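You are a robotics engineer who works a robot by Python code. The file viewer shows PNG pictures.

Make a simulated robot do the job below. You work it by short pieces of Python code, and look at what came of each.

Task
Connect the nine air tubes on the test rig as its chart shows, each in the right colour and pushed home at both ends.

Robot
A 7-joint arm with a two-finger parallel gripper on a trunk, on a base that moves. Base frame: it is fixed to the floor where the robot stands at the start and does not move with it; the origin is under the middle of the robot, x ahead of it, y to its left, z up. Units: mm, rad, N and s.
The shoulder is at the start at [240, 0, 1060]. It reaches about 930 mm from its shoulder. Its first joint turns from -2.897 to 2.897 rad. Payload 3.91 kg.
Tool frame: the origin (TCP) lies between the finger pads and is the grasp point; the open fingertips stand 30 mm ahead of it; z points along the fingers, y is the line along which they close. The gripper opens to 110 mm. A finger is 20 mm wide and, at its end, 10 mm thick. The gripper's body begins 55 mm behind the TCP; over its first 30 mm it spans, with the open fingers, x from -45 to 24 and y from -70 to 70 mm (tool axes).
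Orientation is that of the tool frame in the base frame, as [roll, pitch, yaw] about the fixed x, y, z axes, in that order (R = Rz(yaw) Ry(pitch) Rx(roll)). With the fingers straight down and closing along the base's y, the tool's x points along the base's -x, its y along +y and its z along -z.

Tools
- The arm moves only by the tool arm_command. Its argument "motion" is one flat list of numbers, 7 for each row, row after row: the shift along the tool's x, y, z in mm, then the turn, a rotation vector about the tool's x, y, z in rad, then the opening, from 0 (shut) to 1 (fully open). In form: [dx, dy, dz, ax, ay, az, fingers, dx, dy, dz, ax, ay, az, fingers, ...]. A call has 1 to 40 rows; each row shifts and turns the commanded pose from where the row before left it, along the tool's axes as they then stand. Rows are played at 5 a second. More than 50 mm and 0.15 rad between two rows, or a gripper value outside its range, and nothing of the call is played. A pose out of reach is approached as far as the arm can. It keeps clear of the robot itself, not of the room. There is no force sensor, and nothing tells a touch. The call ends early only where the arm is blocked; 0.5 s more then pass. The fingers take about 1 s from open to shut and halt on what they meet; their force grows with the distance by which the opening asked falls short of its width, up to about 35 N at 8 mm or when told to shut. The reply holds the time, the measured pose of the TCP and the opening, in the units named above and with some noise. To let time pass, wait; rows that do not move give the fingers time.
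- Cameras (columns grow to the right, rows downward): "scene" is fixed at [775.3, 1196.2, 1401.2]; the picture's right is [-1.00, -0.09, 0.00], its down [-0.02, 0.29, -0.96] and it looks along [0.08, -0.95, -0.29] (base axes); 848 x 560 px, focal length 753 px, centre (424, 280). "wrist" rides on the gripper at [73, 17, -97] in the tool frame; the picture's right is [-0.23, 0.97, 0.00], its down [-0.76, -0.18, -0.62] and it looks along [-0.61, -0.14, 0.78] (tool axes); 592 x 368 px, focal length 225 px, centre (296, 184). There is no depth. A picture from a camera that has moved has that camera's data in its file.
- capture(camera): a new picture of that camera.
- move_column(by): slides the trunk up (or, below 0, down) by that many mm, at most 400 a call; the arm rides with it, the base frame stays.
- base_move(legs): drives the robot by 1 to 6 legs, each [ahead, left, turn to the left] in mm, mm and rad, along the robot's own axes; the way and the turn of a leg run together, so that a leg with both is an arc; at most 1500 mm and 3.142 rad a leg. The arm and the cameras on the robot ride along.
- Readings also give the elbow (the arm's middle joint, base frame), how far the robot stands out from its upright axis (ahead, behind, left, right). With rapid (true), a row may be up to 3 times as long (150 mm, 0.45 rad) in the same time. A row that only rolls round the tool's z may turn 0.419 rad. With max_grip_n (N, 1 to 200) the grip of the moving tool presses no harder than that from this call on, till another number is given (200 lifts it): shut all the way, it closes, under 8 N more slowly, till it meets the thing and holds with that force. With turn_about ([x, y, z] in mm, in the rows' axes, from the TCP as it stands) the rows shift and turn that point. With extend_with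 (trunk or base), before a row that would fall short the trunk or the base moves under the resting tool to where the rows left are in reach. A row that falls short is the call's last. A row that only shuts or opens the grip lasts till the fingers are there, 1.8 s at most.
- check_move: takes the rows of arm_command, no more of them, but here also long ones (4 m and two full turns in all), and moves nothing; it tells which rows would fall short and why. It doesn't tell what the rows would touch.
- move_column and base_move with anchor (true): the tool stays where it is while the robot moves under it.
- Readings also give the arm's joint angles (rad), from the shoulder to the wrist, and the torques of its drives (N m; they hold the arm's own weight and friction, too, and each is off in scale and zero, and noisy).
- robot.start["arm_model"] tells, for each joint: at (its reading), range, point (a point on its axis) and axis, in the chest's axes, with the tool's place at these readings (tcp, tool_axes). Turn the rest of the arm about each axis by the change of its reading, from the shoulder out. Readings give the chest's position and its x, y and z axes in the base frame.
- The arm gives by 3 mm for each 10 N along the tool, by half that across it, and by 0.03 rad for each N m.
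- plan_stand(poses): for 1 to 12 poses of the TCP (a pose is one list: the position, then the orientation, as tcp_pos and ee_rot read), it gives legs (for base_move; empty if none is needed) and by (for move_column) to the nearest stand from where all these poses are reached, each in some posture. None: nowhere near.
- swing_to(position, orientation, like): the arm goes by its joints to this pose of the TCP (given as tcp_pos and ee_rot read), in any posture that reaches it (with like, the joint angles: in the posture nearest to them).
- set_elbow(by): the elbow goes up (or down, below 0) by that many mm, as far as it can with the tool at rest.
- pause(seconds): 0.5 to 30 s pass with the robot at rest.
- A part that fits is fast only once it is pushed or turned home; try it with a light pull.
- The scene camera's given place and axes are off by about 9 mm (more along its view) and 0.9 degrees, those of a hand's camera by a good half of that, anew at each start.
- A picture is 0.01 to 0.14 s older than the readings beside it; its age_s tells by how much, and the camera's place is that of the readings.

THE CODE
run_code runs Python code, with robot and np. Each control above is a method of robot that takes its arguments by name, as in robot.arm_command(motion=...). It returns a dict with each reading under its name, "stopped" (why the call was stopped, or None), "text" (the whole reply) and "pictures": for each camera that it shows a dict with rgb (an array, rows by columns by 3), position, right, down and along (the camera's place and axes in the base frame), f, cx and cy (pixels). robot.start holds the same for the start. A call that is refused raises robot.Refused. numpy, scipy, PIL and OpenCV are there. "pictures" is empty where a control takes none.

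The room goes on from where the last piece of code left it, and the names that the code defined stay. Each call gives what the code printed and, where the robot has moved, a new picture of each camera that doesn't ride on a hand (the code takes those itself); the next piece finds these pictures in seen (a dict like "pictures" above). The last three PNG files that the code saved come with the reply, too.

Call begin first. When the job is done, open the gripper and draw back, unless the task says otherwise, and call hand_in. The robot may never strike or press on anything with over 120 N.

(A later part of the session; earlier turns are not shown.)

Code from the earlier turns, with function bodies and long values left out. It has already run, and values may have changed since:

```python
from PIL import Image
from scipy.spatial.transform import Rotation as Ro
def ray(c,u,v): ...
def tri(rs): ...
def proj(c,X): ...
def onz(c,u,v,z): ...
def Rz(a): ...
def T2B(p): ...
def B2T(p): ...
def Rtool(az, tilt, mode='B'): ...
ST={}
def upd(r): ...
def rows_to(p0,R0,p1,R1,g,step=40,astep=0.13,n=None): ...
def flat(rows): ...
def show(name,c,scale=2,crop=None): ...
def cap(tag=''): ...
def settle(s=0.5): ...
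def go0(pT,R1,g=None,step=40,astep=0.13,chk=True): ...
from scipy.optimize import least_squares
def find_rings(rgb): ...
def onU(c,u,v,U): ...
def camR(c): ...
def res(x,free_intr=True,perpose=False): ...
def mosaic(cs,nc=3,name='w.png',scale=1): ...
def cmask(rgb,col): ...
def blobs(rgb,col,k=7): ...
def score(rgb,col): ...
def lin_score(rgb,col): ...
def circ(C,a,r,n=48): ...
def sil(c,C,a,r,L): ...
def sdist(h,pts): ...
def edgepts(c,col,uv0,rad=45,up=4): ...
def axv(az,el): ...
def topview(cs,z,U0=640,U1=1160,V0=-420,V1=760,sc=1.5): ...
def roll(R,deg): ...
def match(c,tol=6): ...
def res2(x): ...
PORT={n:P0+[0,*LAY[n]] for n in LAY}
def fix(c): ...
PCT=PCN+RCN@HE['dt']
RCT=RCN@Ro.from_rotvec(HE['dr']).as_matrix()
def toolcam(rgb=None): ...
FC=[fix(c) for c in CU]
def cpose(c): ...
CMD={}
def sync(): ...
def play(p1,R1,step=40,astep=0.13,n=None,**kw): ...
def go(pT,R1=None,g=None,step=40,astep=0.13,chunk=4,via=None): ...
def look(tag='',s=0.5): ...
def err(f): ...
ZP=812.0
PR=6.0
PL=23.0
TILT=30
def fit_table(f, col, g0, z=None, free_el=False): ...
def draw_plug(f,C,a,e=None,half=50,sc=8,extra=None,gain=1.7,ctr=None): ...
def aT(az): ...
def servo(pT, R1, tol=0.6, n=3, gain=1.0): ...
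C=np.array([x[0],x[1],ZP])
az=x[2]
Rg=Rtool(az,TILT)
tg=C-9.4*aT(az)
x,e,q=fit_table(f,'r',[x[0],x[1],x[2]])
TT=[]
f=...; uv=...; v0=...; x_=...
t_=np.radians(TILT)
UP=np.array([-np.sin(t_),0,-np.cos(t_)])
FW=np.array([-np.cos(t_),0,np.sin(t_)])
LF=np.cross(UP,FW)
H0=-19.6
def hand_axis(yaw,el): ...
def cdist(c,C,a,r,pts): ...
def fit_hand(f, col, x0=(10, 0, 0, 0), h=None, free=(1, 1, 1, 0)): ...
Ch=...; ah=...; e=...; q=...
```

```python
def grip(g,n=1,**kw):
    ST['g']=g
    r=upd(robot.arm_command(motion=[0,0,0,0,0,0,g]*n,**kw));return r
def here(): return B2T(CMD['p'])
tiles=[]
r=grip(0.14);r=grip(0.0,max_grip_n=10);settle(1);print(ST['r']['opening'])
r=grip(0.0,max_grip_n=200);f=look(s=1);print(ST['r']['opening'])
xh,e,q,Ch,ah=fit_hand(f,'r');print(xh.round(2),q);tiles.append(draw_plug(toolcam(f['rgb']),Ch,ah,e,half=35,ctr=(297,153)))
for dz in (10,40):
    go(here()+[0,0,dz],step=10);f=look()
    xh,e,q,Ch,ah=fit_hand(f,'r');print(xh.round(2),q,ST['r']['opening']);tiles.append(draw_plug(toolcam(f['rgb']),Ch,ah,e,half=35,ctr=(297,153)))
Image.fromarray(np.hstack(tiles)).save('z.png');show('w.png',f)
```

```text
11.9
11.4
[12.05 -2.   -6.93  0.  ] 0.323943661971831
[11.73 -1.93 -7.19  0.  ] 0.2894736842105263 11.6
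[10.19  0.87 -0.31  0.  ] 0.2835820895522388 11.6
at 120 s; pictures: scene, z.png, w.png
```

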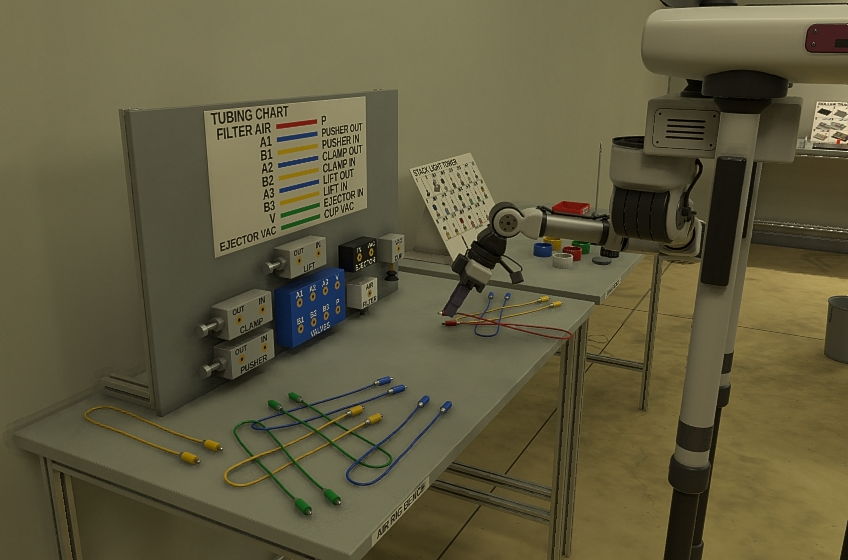

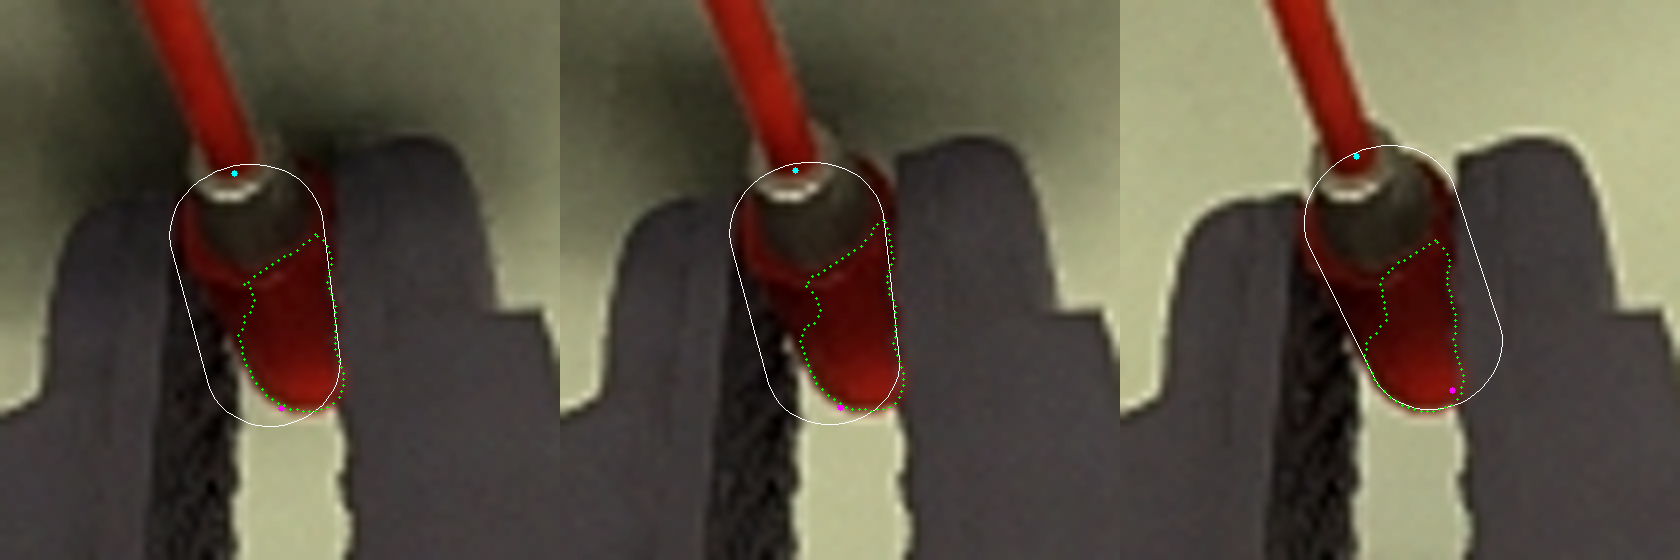

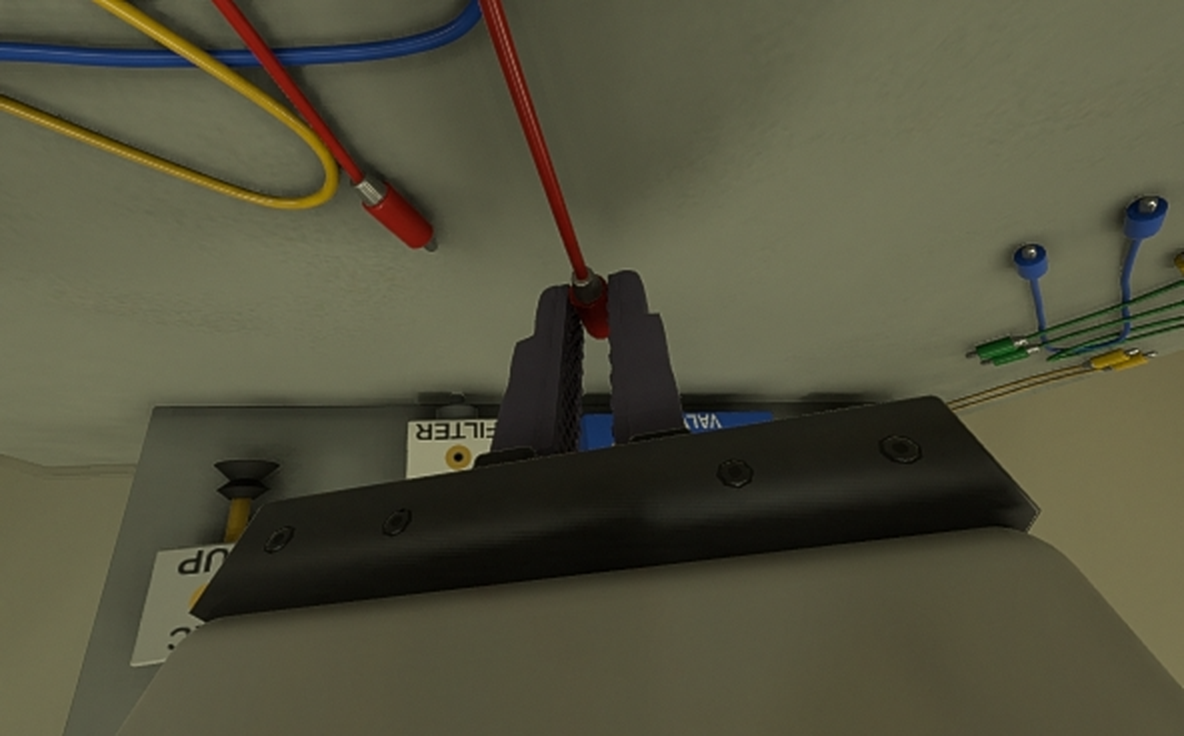

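```python
STEM=9.0
def pnp(f,tol=5,verbose=False):
    rg=find_rings(f['rgb']);m={}
    for n in PORT:
        X=T2B(PORT[n])
        if len(rg)==0 or (X-f['position'])@f['along']<20:continue
        d=np.linalg.norm(rg[:,:2]-proj(f,X),axis=1)
        if d.min()<tol:m[n]=rg[d.argmin(),:2]
    Rc=np.column_stack([f['right'],f['down'],f['along']]);pc=f['position']
    if not m:
        g=dict(f);g['n']=0;g['rms']=9;g['m']=m;return g
    Pp=np.array([T2B(PORT[n]) for n in m]);uv=np.array(list(m.values()))
    def rr(e):
        q=(Pp-pc-e[:3])@(Rc@Ro.from_rotvec(e[3:]).as_matrix())
        return np.r_[e[:3]/1.0,e[3:]/0.0015,((q[:,:2]/q[:,2:]*224.5+[296,184]-uv)/0.08).ravel()]
    s=least_squares(rr,np.zeros(6),x_scale=[1,1,1,.002,.002,.002]);s=least_squares(rr,s.x,loss='soft_l1',f_scale=2,x_scale=[1,1,1,.002,.002,.002]);e=s.x
    Rc=Rc@Ro.from_rotvec(e[3:]).as_matrix();pc=pc+e[:3]
    g=dict(f,position=pc,right=Rc[:,0],down=Rc[:,1],along=Rc[:,2]);g['tR']=Rc@RCT.T;g['tp']=pc-g['tR']@PCT
    g['n']=len(m);g['rms']=np.sqrt(np.mean(s.fun[6:]**2))*0.08;g['m']=m;g['e']=e
    return g
HAND=dict(fw=9.9,lf=0.3,h=H0)
def tip_tool(): return (HAND['fw']+PL/2+STEM)*FW+HAND['lf']*LF+HAND['h']*UP
def tip_err(g,port): return B2T(g['tp']+g['tR']@tip_tool())-PORT[port]
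RI=Rtool(0,TILT)
def tcp_for(port,gap): return PORT[port]+[-gap,0,0]-B2T(RI@tip_tool())
go([960,70,890],Rtool(10,TILT),step=25)
go(tcp_for('P',40),RI,step=25)
go(tcp_for('P',10),RI,step=10)
f=look();g=pnp(f);print(g['n'],g['rms'],g['e'].round(4),list(g['m']),tip_err(g,'P').round(2),Ro.from_matrix(RI.T@g['tR']).as_rotvec().round(4),ST['r']['elbow'])
show('w.png',f)
sc=robot.capture(camera='scene')['pictures']['scene'];show('s.png',sc,8,(290,260,400,350))
```

```text
6 0.020370807991154982 [-0.427   0.1598 -0.7626 -0.0012 -0.0008  0.0002] ['B1', 'B2', 'B3', 'FILTER', 'A1', 'CUP'] [-11.86  -2.02  -0.54] [ 0.0016  0.004  -0.0014] [584.3, -364.9, 1013.8]
at 124 s; pictures: scene, w.png, s.png
```

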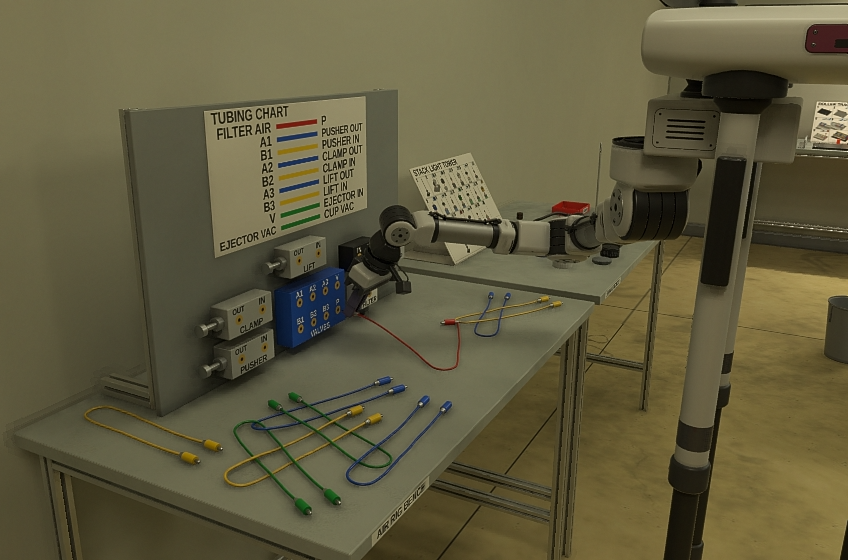

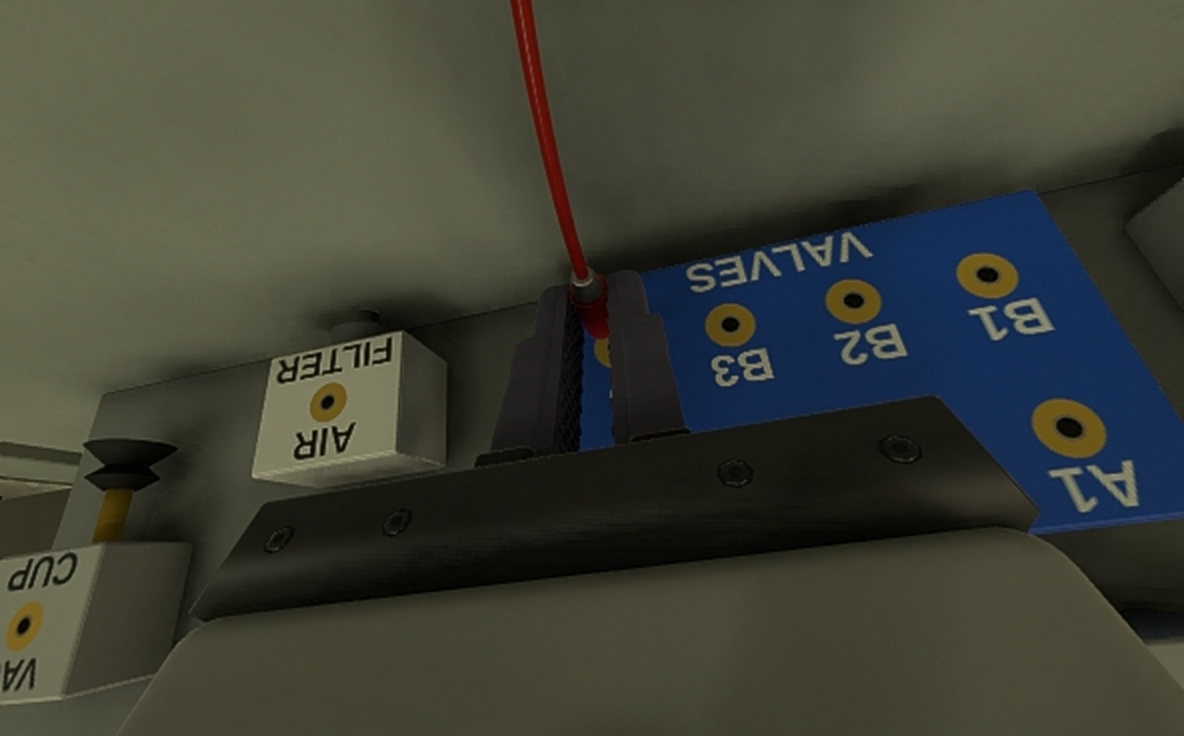

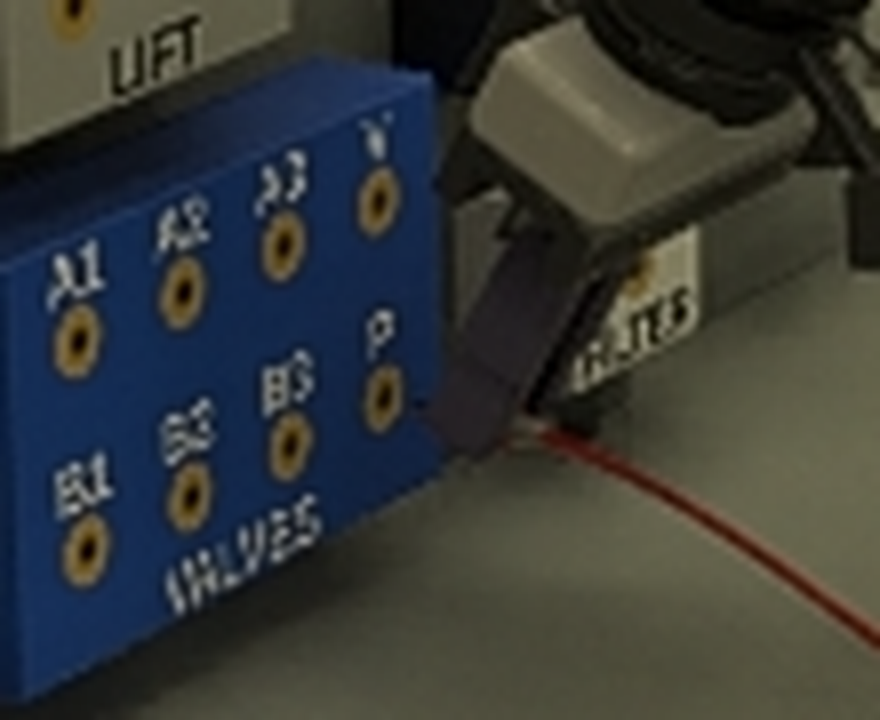

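```python
upd(robot.set_elbow(by=70));print(ST['r']['elbow'])
def align(port,gap,dv=0,dz=0,tol=0.3,n=6,verbose=True):
    for i in range(n):
        g=pnp(look());e=tip_err(g,port)-[-gap,dv,dz];er=Ro.from_matrix(g['tR'].T@RI).as_rotvec()
        if verbose:print(' align',g['n'],round(g['rms'],3),e.round(2),er.round(4))
        if g['n']<2: raise RuntimeError('too few ports seen')
        if np.abs(e[1:]).max()<tol and abs(e[0])<0.8 and np.linalg.norm(er)<0.01: break
        if np.linalg.norm(er)>0.008:
            R1=CMD['R']@Ro.from_rotvec(er).as_matrix();p1=CMD['p']-T2B(e)+(CMD['R']-R1)@tip_tool()
        else: R1=CMD['R'];p1=CMD['p']-T2B(e)
        play(p1,R1)
    return g
g=align('P',4)
base=here().copy();e0=tip_err(g,'P')
for d in (2,4,5,6,7,8,9,10,11,12,13,14):
    go(base+[d,0,0]);g=pnp(look());e=tip_err(g,'P');lag=d-(e[0]-e0[0])
    print(d,g['n'],e.round(2),'lag',round(lag,2),Ro.from_matrix(RI.T@g['tR']).as_rotvec().round(4),ST['r']['joint torques'][:4],ST['r']['opening'])
    if lag>1.8:break
show('w.png',g,8,(250,110,350,210))
sc=robot.capture(camera='scene')['pictures']['scene'];show('s.png',sc,8,(290,260,400,350))
```

```text
[588.5, -384.1, 1079.7]
 align 6 0.021 [-7.87 -2.09 -0.5 ] [-0.0016 -0.004   0.0013]
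 align 5 0.029 [-0.27  0.04 -0.41] [-0.0016 -0.0029  0.0013]
 align 5 0.016 [0.32 0.32 0.57] [-0.0025 -0.0048  0.0009]
 align 5 0.024 [-0.6   0.2   0.43] [-0.0004 -0.0002  0.002 ]
 align 5 0.028 [-0.03  0.2   0.41] [-0.0002 -0.0021  0.0022]
 align 5 0.02 [0.08 0.15 0.22] [0.0015 0.0005 0.003 ]
2 5 [-2.46  0.13 -0.22] lag 0.55 [-0.0007  0.0027 -0.0024] [1.43, 15.75, 9.64, 0.14] 11.3
4 5 [-1.82  0.14 -0.26] lag 1.9 [-0.0006  0.0057 -0.0023] [0.61, 16.64, 10.42, -0.5] 11.3
at 132 s; pictures: scene, w.png, s.png
```

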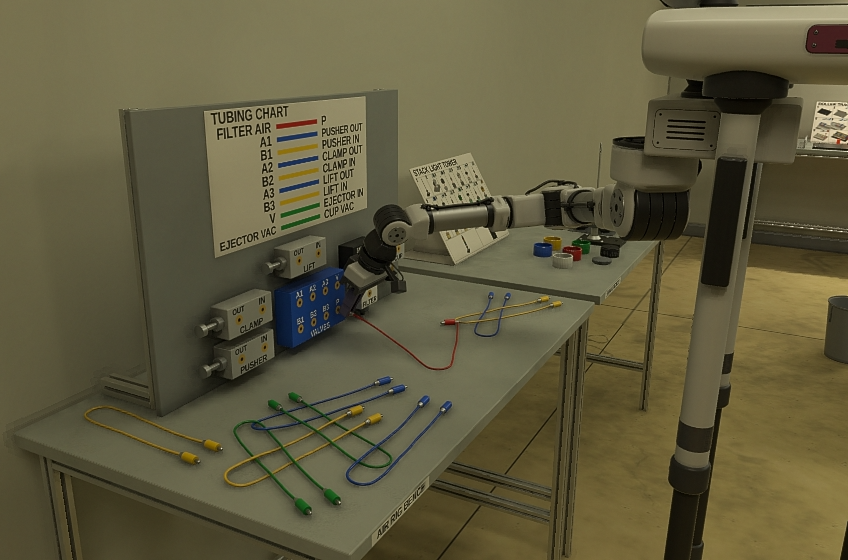

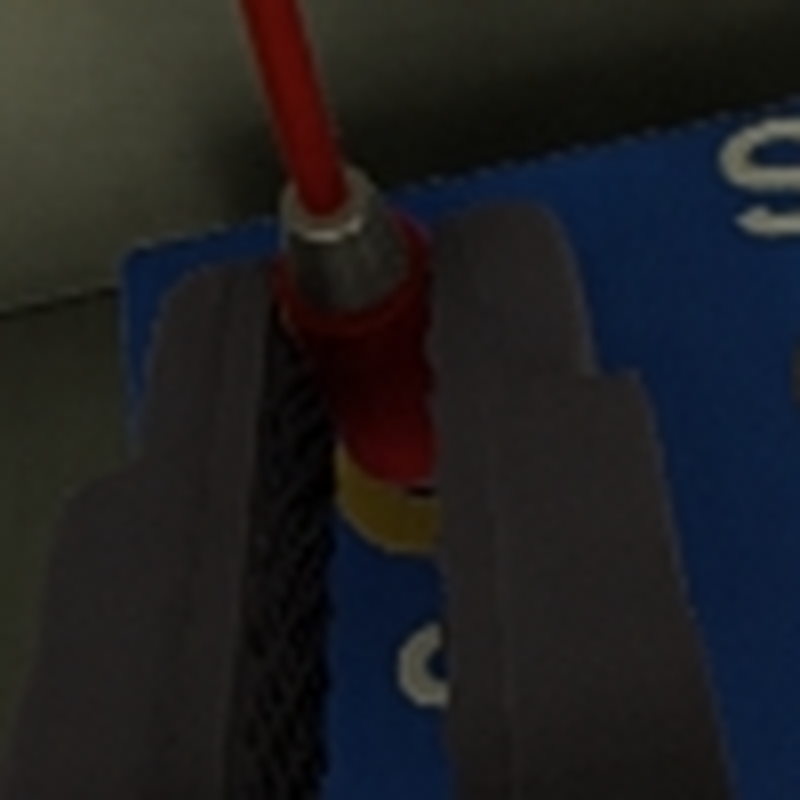

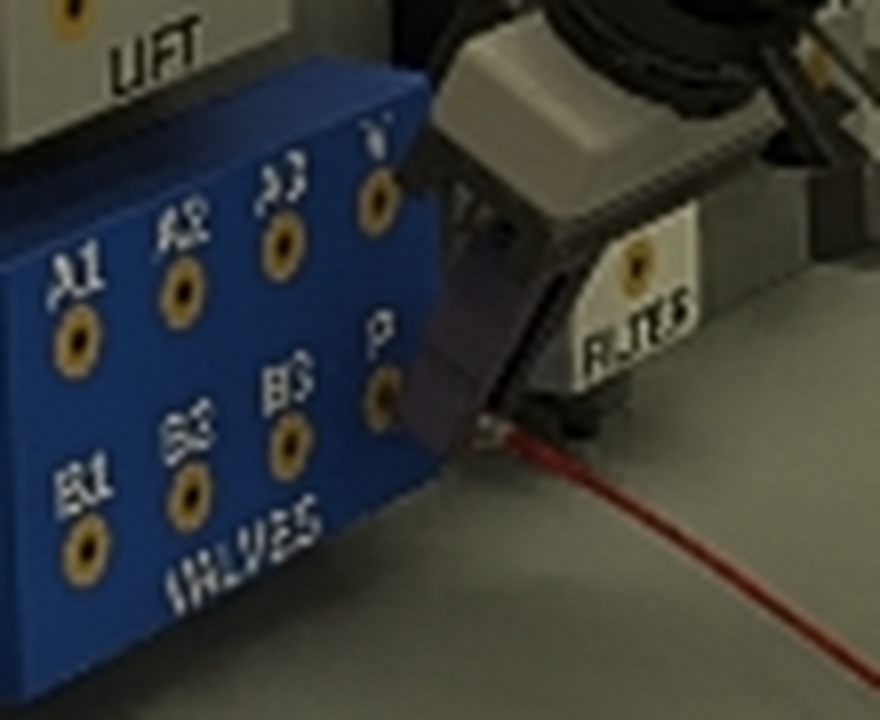

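```python
for d in (5,6):
    go(base+[d,0,0]);g=pnp(look());e=tip_err(g,'P');lag=d-(e[0]-e0[0])
    print(d,g['n'],e.round(2),'lag',round(lag,2),Ro.from_matrix(RI.T@g['tR']).as_rotvec().round(4),ST['r']['joint torques'][:4],ST['r']['opening'])
show('w.png',g,8,(250,110,350,210))
tiles=[]
for f_ in (FC[0],FC[2],FC[3]):
    x_,e_,q=fit_table(f_,'b',[850,314,-116]);C_=T2B([x_[0],x_[1],ZP]);a_=axv(x_[2],0)
    tiles.append(draw_plug(f_,C_,a_,None,half=40,sc=8,extra=[C_+a_*(PL/2+s) for s in (0,5,10,15)]))
Image.fromarray(np.hstack(tiles)).save('z.png')
```

```text
5 5 [-1.27  0.16 -0.25] lag 2.35 [-0.0003  0.0063 -0.0021] [0.6, 16.52, 10.43, -0.67] 11.3
6 5 [-0.7   0.17 -0.26] lag 2.78 [ 0.0012  0.0091 -0.0013] [-0.16, 16.43, 10.94, -0.78] 11.3
at 134 s; pictures: scene, w.png, z.png
```

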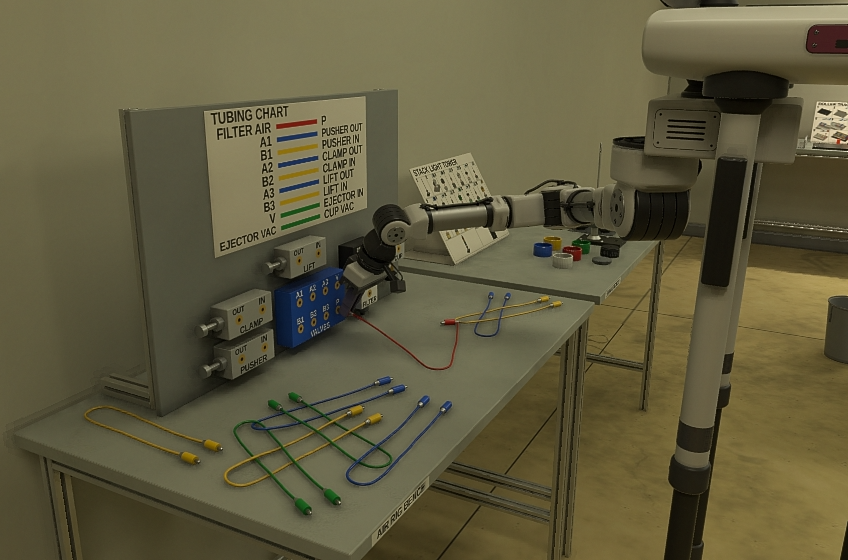

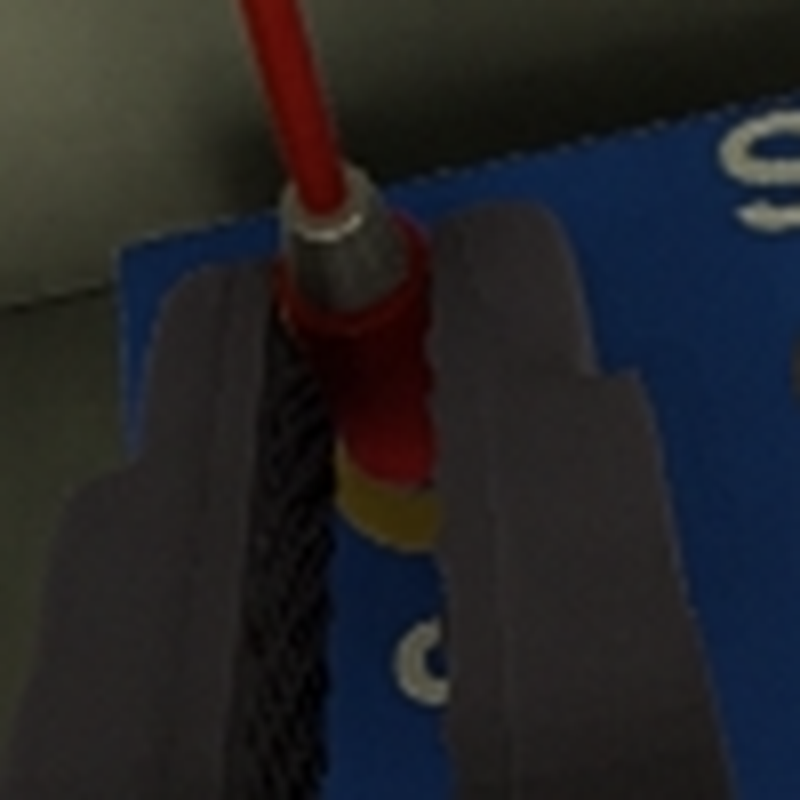

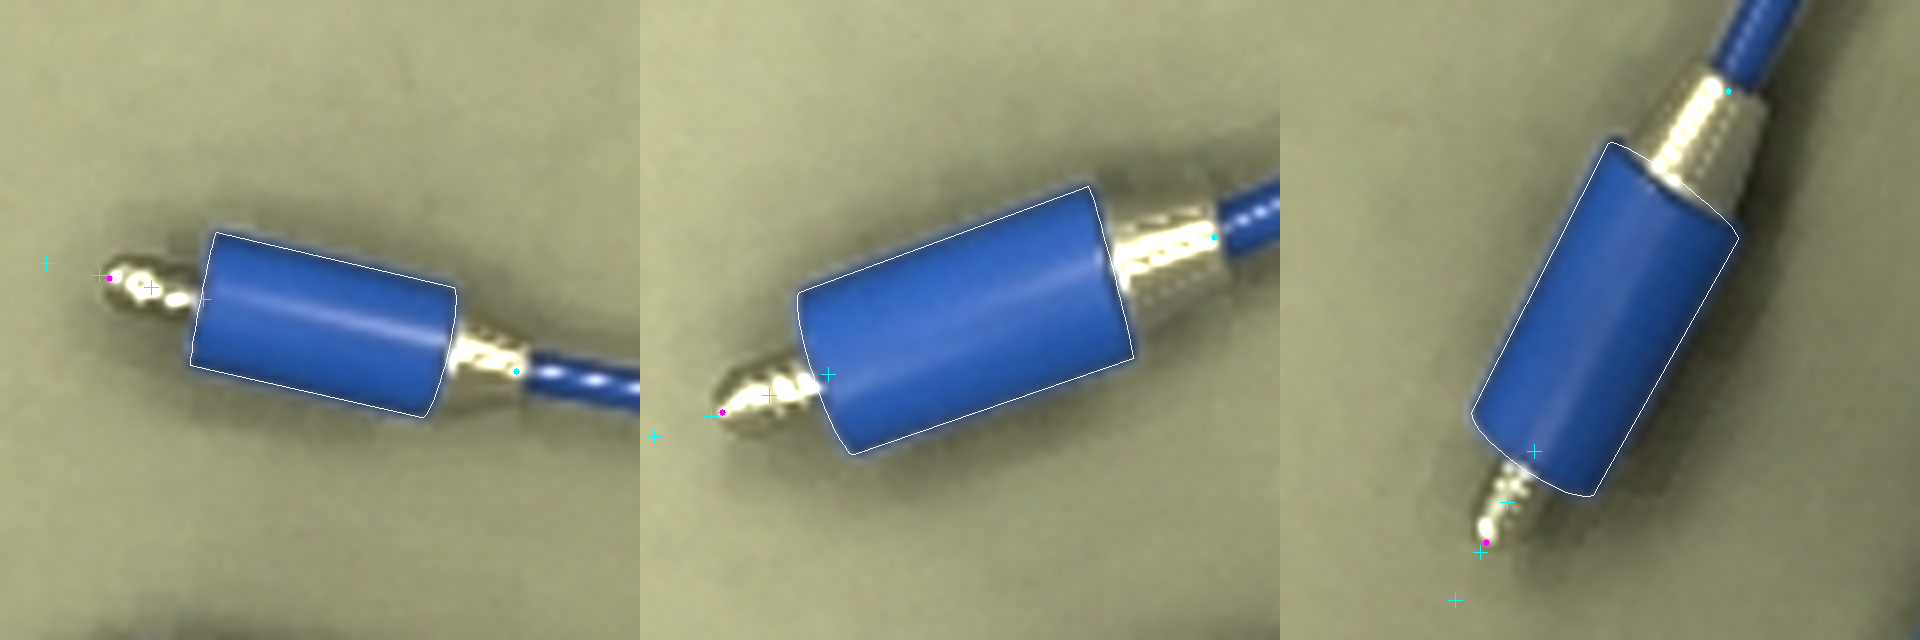

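```python
for d in range(7,20):
    go(base+[d,0,0]);g=pnp(look());e=tip_err(g,'P');lag=d-(e[0]-e0[0])
    print(d,g['n'],e.round(2),'lag',round(lag,2),Ro.from_matrix(RI.T@g['tR']).as_rotvec().round(4),ST['r']['joint torques'][:4],ST['r']['opening'])
    if lag>4.6:break
show('w.png',g,8,(250,110,350,210))
sc=robot.capture(camera='scene')['pictures']['scene'];show('s.png',sc,8,(290,260,400,350))
```

```text
7 5 [-0.49  0.19 -0.27] lag 3.58 [ 0.0017  0.0103 -0.0011] [0.02, 16.23, 11.19, -0.72] 11.3
8 5 [ 0.06  0.18 -0.35] lag 4.03 [ 0.0005  0.0136 -0.0016] [0.18, 17.16, 11.87, -1.48] 11.3
9 5 [ 0.2   0.18 -0.44] lag 4.89 [ 0.0007  0.0149 -0.0011] [0.05, 17.09, 12.29, -1.67] 11.3
at 137 s; pictures: scene, w.png, s.png
```

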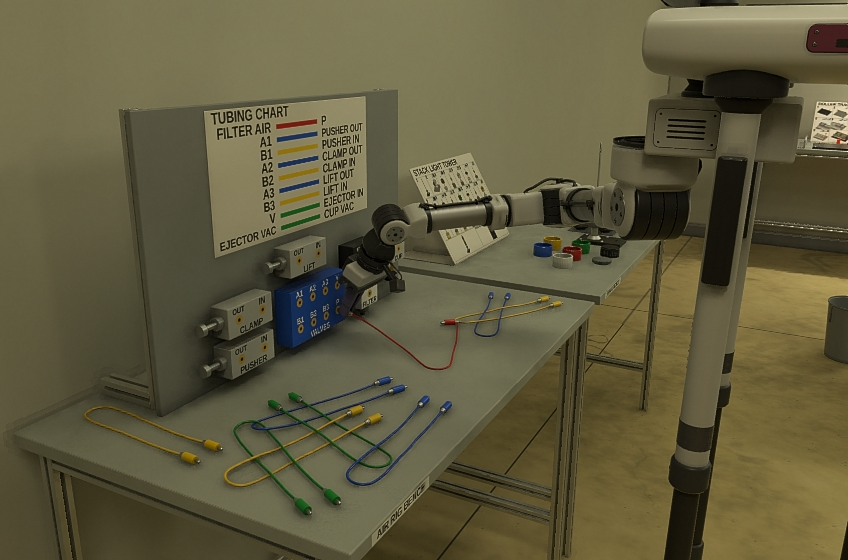

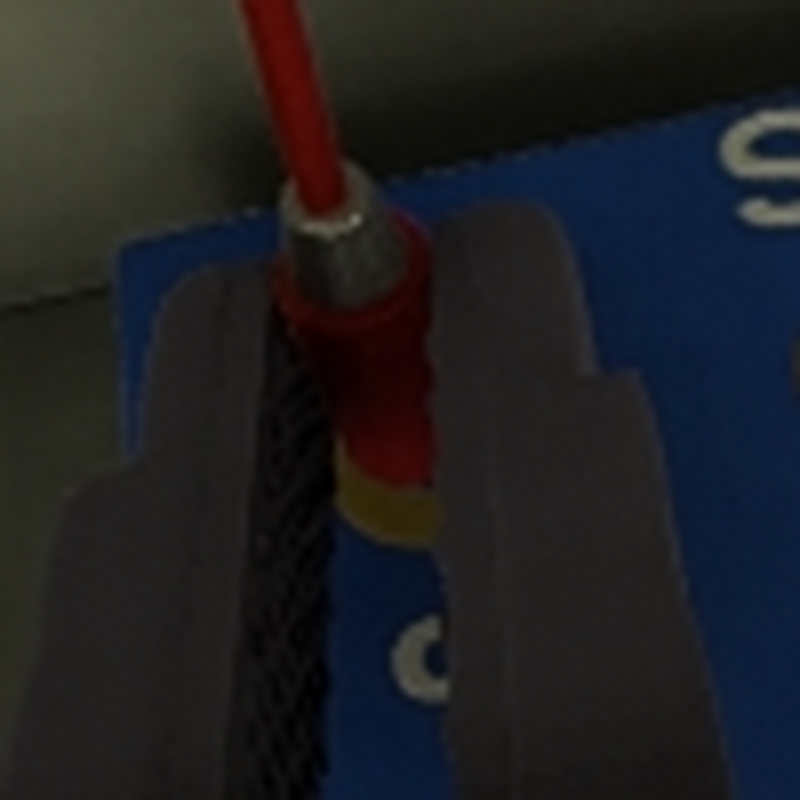

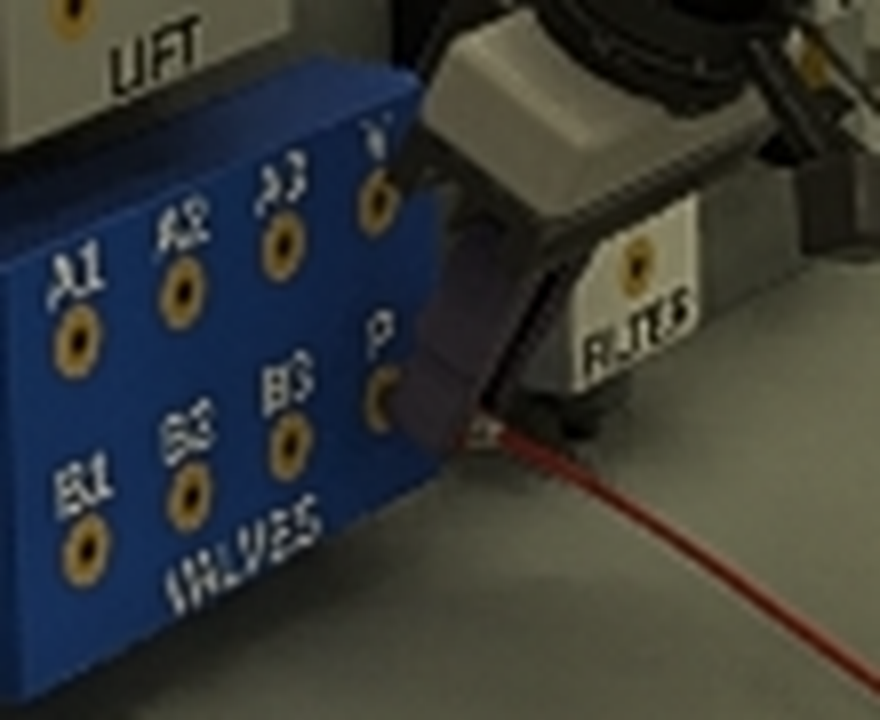

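```python
STEM=9.7
for d in (6,3,0,-3):
    go(base+[d,0,0]);g=pnp(look());e=tip_err(g,'P');print(d,e.round(2),Ro.from_matrix(RI.T@g['tR']).as_rotvec().round(4))
g=align('P',6,dv=14,tol=0.6,verbose=False)
b2=here().copy();e0=tip_err(g,'P');print(e0)
for d in range(1,11):
    go(b2+[d,0,0]);g=pnp(look());e=tip_err(g,'P');lag=d-(e[0]-e0[0])
    print(d,g['n'],e.round(2),'lag',round(lag,2),Ro.from_matrix(RI.T@g['tR']).as_rotvec().round(4),ST['r']['joint torques'][:4],ST['r']['opening'])
    if lag>3:break
show('w.png',g,8,(250,110,350,210))
go(b2)
```

```text
6 [ 0.92  0.17 -0.48] [ 0.0003  0.0094 -0.0017]
3 [ 0.9   0.15 -0.51] [-0.0002 -0.0007 -0.0025]
0 [-3.8   0.11 -0.7 ] [ 0.0007  0.0021 -0.0021]
-3 [-6.   -0.41 -1.13] [ 0.0018  0.0032 -0.0011]
[-5.98534621 13.62770955  0.19045145]
1 5 [-4.62 13.29  0.12] lag -0.36 [ 0.0013  0.0046 -0.0016] [0.25, 15.91, 10.11, 2.18] 11.3
2 5 [-3.82 13.8   1.04] lag -0.16 [ 0.0016  0.0034 -0.0013] [0.01, 15.99, 10.51, 2.09] 11.3
3 5 [-3.74 13.76  1.02] lag 0.75 [ 0.0008  0.0066 -0.0017] [-0.07, 16.47, 11.03, 1.39] 11.1
4 5 [-3.64 13.78  1.  ] lag 1.66 [ 0.0024  0.0086 -0.0009] [-0.44, 16.85, 11.36, 0.63] 11.2
5 5 [-3.61 13.75  0.99] lag 2.62 [ 0.0002  0.0107 -0.0024] [0.12, 17.27, 11.6, 0.32] 11.2
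6 5 [-3.54 13.75  0.98] lag 3.55 [ 0.0015  0.0127 -0.0017] [-0.55, 17.2, 12.32, -0.31] 11.2
at 150 s; pictures: scene, w.png
```

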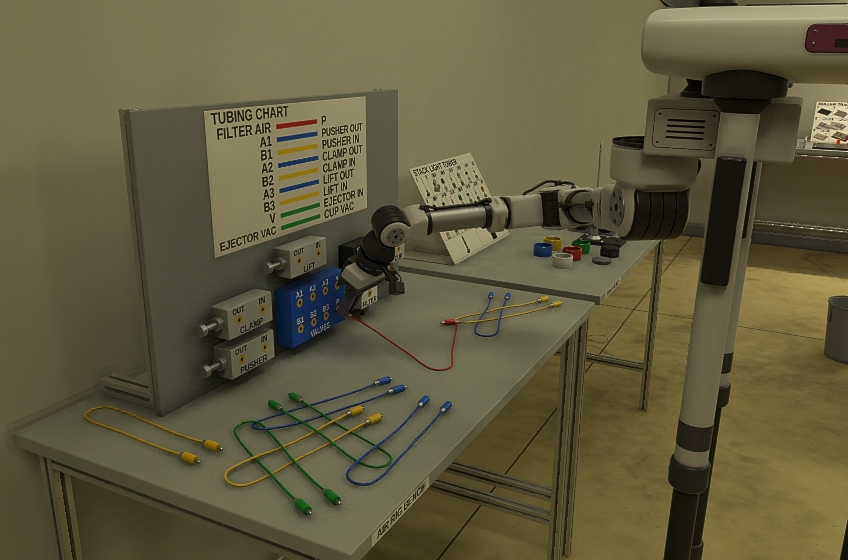

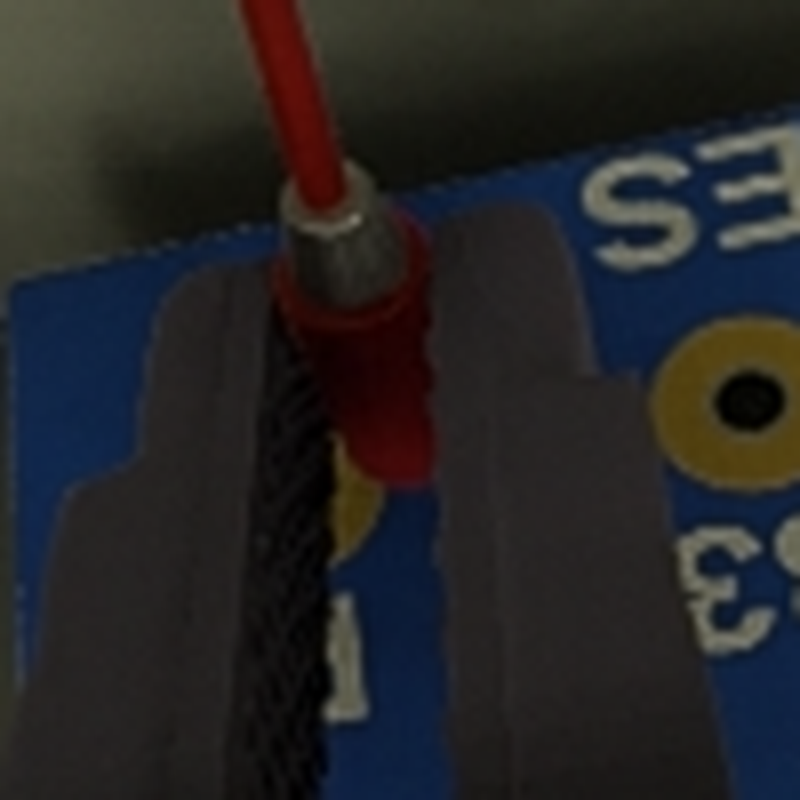

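```python
STEM=9.7+3.85
def pushlog(port,ds,maxlag,g):
    b=here().copy();e0=tip_err(g,port);print('start',e0.round(2))
    for d in ds:
        go(b+[d,0,0]);g=pnp(look());e=tip_err(g,port);lag=d-(e[0]-e0[0])
        print(d,g['n'],e.round(2),'lag',round(lag,2),Ro.from_matrix(RI.T@g['tR']).as_rotvec().round(4),ST['r']['joint torques'][:4],ST['r']['opening'])
        if lag>maxlag:break
    return g
g=align('P',3,dz=1.0,tol=0.3,verbose=False)
g=pushlog('P',[2,3,4,5,6,7,8,9,10,11,12,13,14,15,16,17,18,19,20,21,22],7,g)
show('w.png',g,8,(250,110,350,210))
```

```text
start [-3.42 -0.05  0.32]
2 5 [-1.13  0.04  1.2 ] lag -0.28 [ 0.0015  0.0028 -0.0015] [-0.21, 15.3, 10.38, 2.2] 11.3
3 5 [-0.27  0.54  1.13] lag -0.15 [ 0.0015  0.0032 -0.0012] [-0.32, 15.72, 10.33, 2.22] 11.3
4 5 [1.06 0.15 1.08] lag -0.48 [ 0.0017  0.005  -0.0015] [-0.07, 15.64, 10.77, 1.84] 11.3
5 5 [1.42 0.36 0.47] lag 0.17 [ 0.0029  0.0065 -0.0006] [-0.85, 17.3, 11.48, 1.85] 11.3
6 5 [1.86 0.33 0.48] lag 0.73 [ 0.003   0.0066 -0.0004] [-0.78, 16.45, 11.38, 1.78] 11.3
7 5 [2.62 0.26 0.45] lag 0.96 [ 0.0029  0.0086 -0.0004] [-0.83, 16.89, 12.02, 1.19] 11.2
8 5 [3.2  0.24 0.46] lag 1.38 [ 0.0026  0.0091 -0.0005] [-0.61, 17.16, 12.17, 0.91] 11.2
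9 5 [3.81 0.26 0.46] lag 1.77 [0.0038 0.0123 0.0004] [-1.55, 17.04, 12.09, 1.4] 11.2
10 5 [4.24 0.24 0.47] lag 2.35 [ 0.0022  0.0135 -0.0001] [-0.95, 17.63, 12.82, 0.28] 11.2
11 5 [4.39 0.24 0.46] lag 3.19 [ 0.0018  0.0144 -0.0002] [-0.96, 17.51, 12.96, 0.55] 11.2
12 5 [4.97 0.27 0.45] lag 3.61 [0.0033 0.0171 0.0007] [-0.97, 17.67, 13.47, 0.2] 11.2
13 5 [5.47 0.27 0.46] lag 4.11 [0.0046 0.0187 0.0014] [-1.9, 18.31, 13.85, -0.09] 11.2
14 5 [7.75 0.24 0.58] lag 2.84 [ 0.002   0.0147 -0.0002] [-0.96, 17.51, 12.85, 0.22] 11.2
15 5 [8.66 0.25 0.63] lag 2.92 [0.0025 0.0154 0.0002] [-0.95, 17.39, 13.19, 0.43] 11.2
16 5 [9.07 0.25 0.63] lag 3.52 [0.0025 0.0173 0.0002] [-1.58, 17.34, 13.35, -0.06] 11.2
17 5 [9.09 0.24 0.62] lag 4.49 [ 0.0024  0.0183 -0.0001] [-1.14, 18.06, 13.41, -0.37] 11.3
18 5 [9.18 0.23 0.64] lag 5.4 [0.0019 0.0192 0.0005] [-0.97, 18.76, 14.37, -1.23] 11.4
19 5 [9.22 0.25 0.66] lag 6.36 [0.0034 0.0212 0.0015] [-1.56, 18.58, 14.82, -1.59] 11.4
20 5 [9.25 0.25 0.68] lag 7.33 [0.0031 0.0264 0.0004] [-1.5, 19.43, 15.6, -2.15] 11.4
at 173 s; pictures: scene, w.png
```

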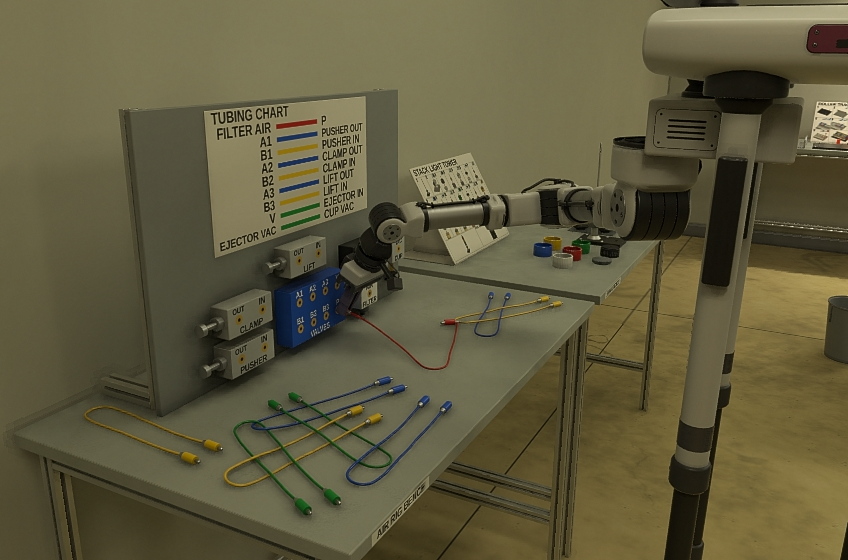

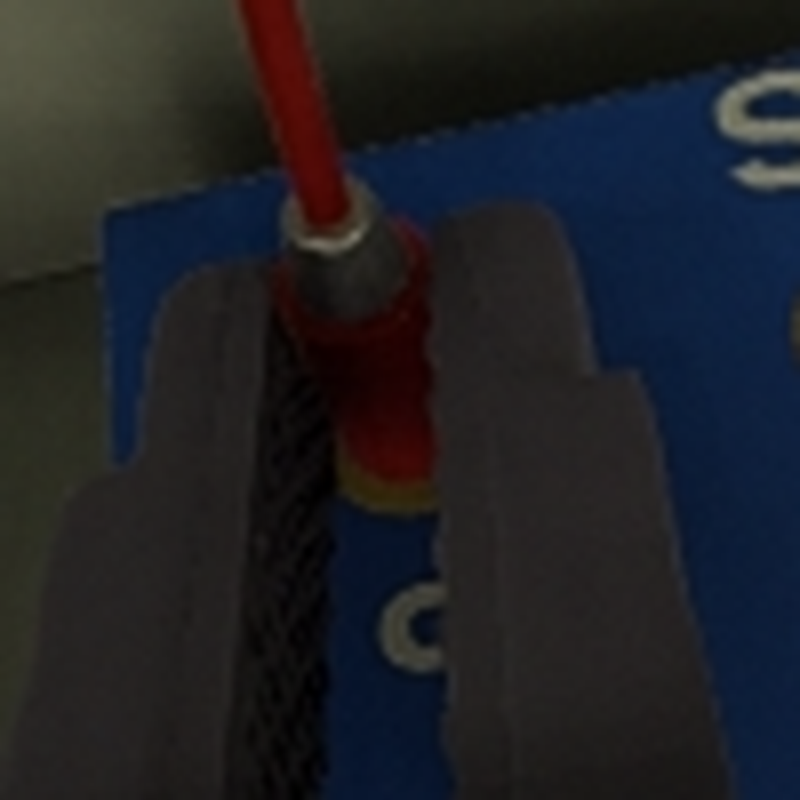

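```python
b=here().copy()
for d in (-4,-7,-9,-10,-11,-12,-8,-2,-7.3):
    go(b+[d,0,0]);g=pnp(look());e=tip_err(g,'P')
    print(d,g['n'],e.round(2),Ro.from_matrix(RI.T@g['tR']).as_rotvec().round(4),ST['r']['joint torques'][:4],ST['r']['opening'])
t1=draw_plug(g,None,None,half=50,ctr=(300,160))
grip(0.2,2);g=pnp(look());print(tip_err(g,'P'))
t2=draw_plug(g,PORT_B:=T2B(PORT['P']-[PL/2,0,0]),axv(0,0),half=50,ctr=(300,160))
Image.fromarray(np.hstack([t1,t2])).save('z.png')
```

```text
-4 5 [9.28 0.25 0.91] [0.0031 0.0153 0.0013] [-0.92, 17.81, 14.15, -0.75] 11.1
-7 5 [9.26 0.23 1.08] [0.0013 0.0063 0.0004] [0.02, 16.7, 11.79, 1.08] 11.3
-9 5 [9.19 0.24 1.2 ] [ 0.0027 -0.0022  0.0005] [-0.39, 15.7, 9.59, 2.72] 11.3
-10 5 [9.19 0.24 1.21] [ 0.0027 -0.0026  0.0005] [-0.15, 15.53, 9.91, 3.03] 11.3
-11 5 [9.14 0.24 1.23] [ 0.0031 -0.0056  0.0006] [-0.25, 15.26, 9.01, 3.89] 11.3
-12 5 [9.1  0.24 1.26] [ 0.0022 -0.0091  0.0002] [0.43, 14.93, 8.31, 4.01] 11.3
-8 5 [9.09 0.23 1.22] [ 0.0016 -0.0001  0.0001] [-0.11, 15.9, 9.61, 2.16] 11.3
-2 5 [9.35 0.24 1.11] [0.0021 0.0171 0.0007] [-1.38, 18.26, 13.36, -1.43] 11.3
-7.3 5 [9.32 0.24 1.27] [0.0029 0.0045 0.0008] [-0.4, 16.4, 10.95, 1.52] 11.3
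[10.1553383   0.80280144  1.24007816]
at 183 s; pictures: scene, z.png
```

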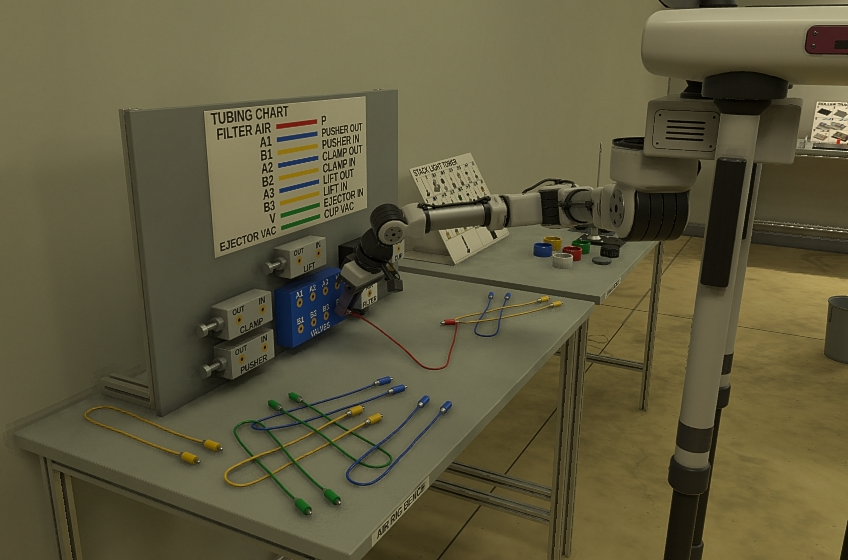

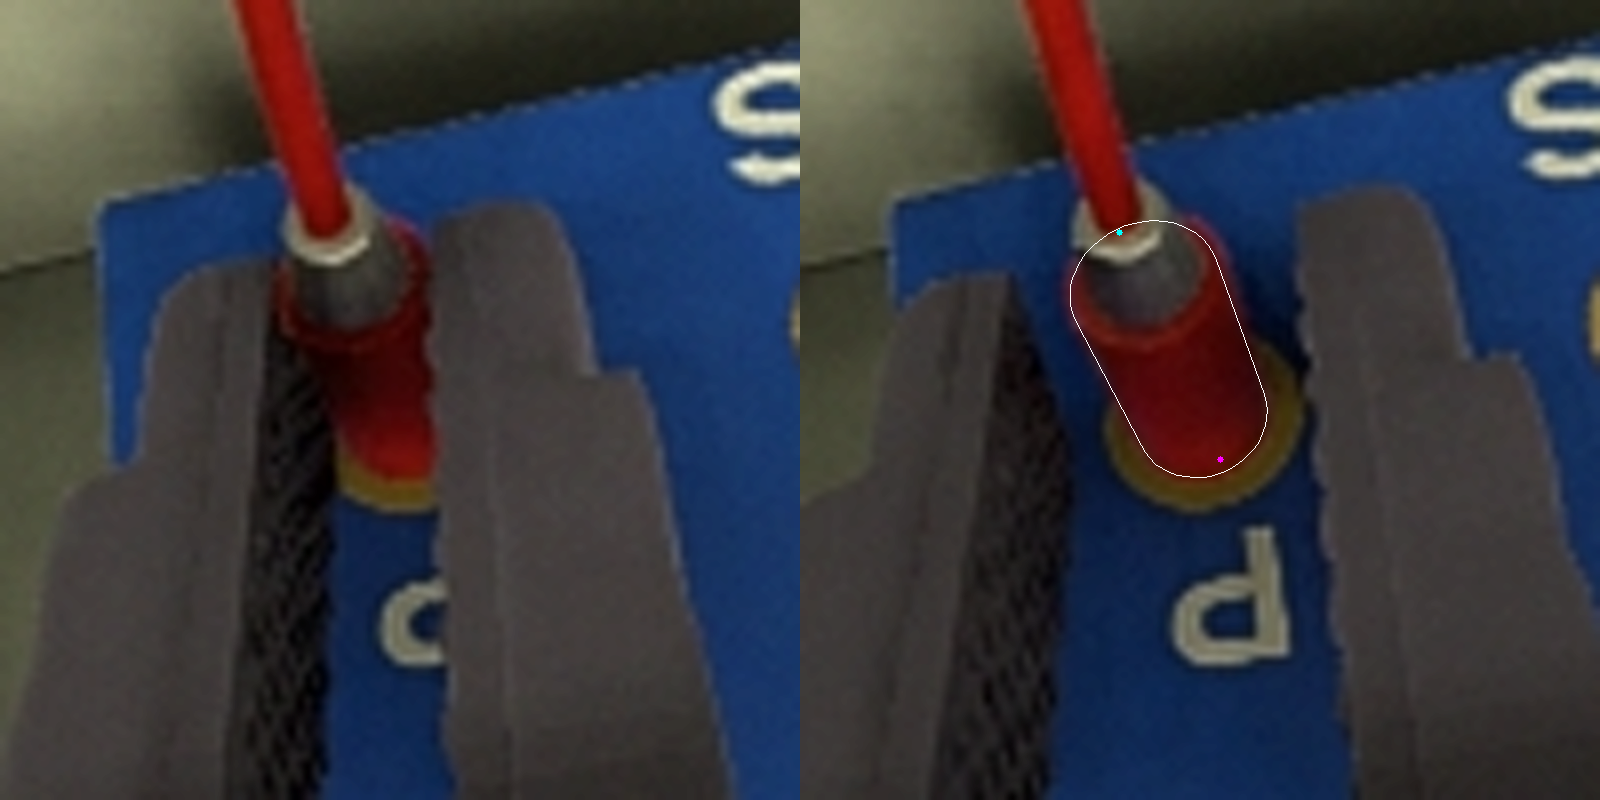

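```python
DONE={'P':'r'}
def retreat():
    go(here()+[-12,0,22],step=10);go(here()+[-50,0,20],step=25)
retreat()
go([930,20,960],Rtool(0,0),g=0.26)
f=look();show('w.png',f);Image.fromarray(topview([f],ZP,U0=700,U1=1130,V0=-330,V1=330,sc=2)).save('top.png');print(ST['r']['elbow'])
```

```text
[504.0, -402.4, 1152.3]
at 188 s; pictures: scene, w.png, top.png
```

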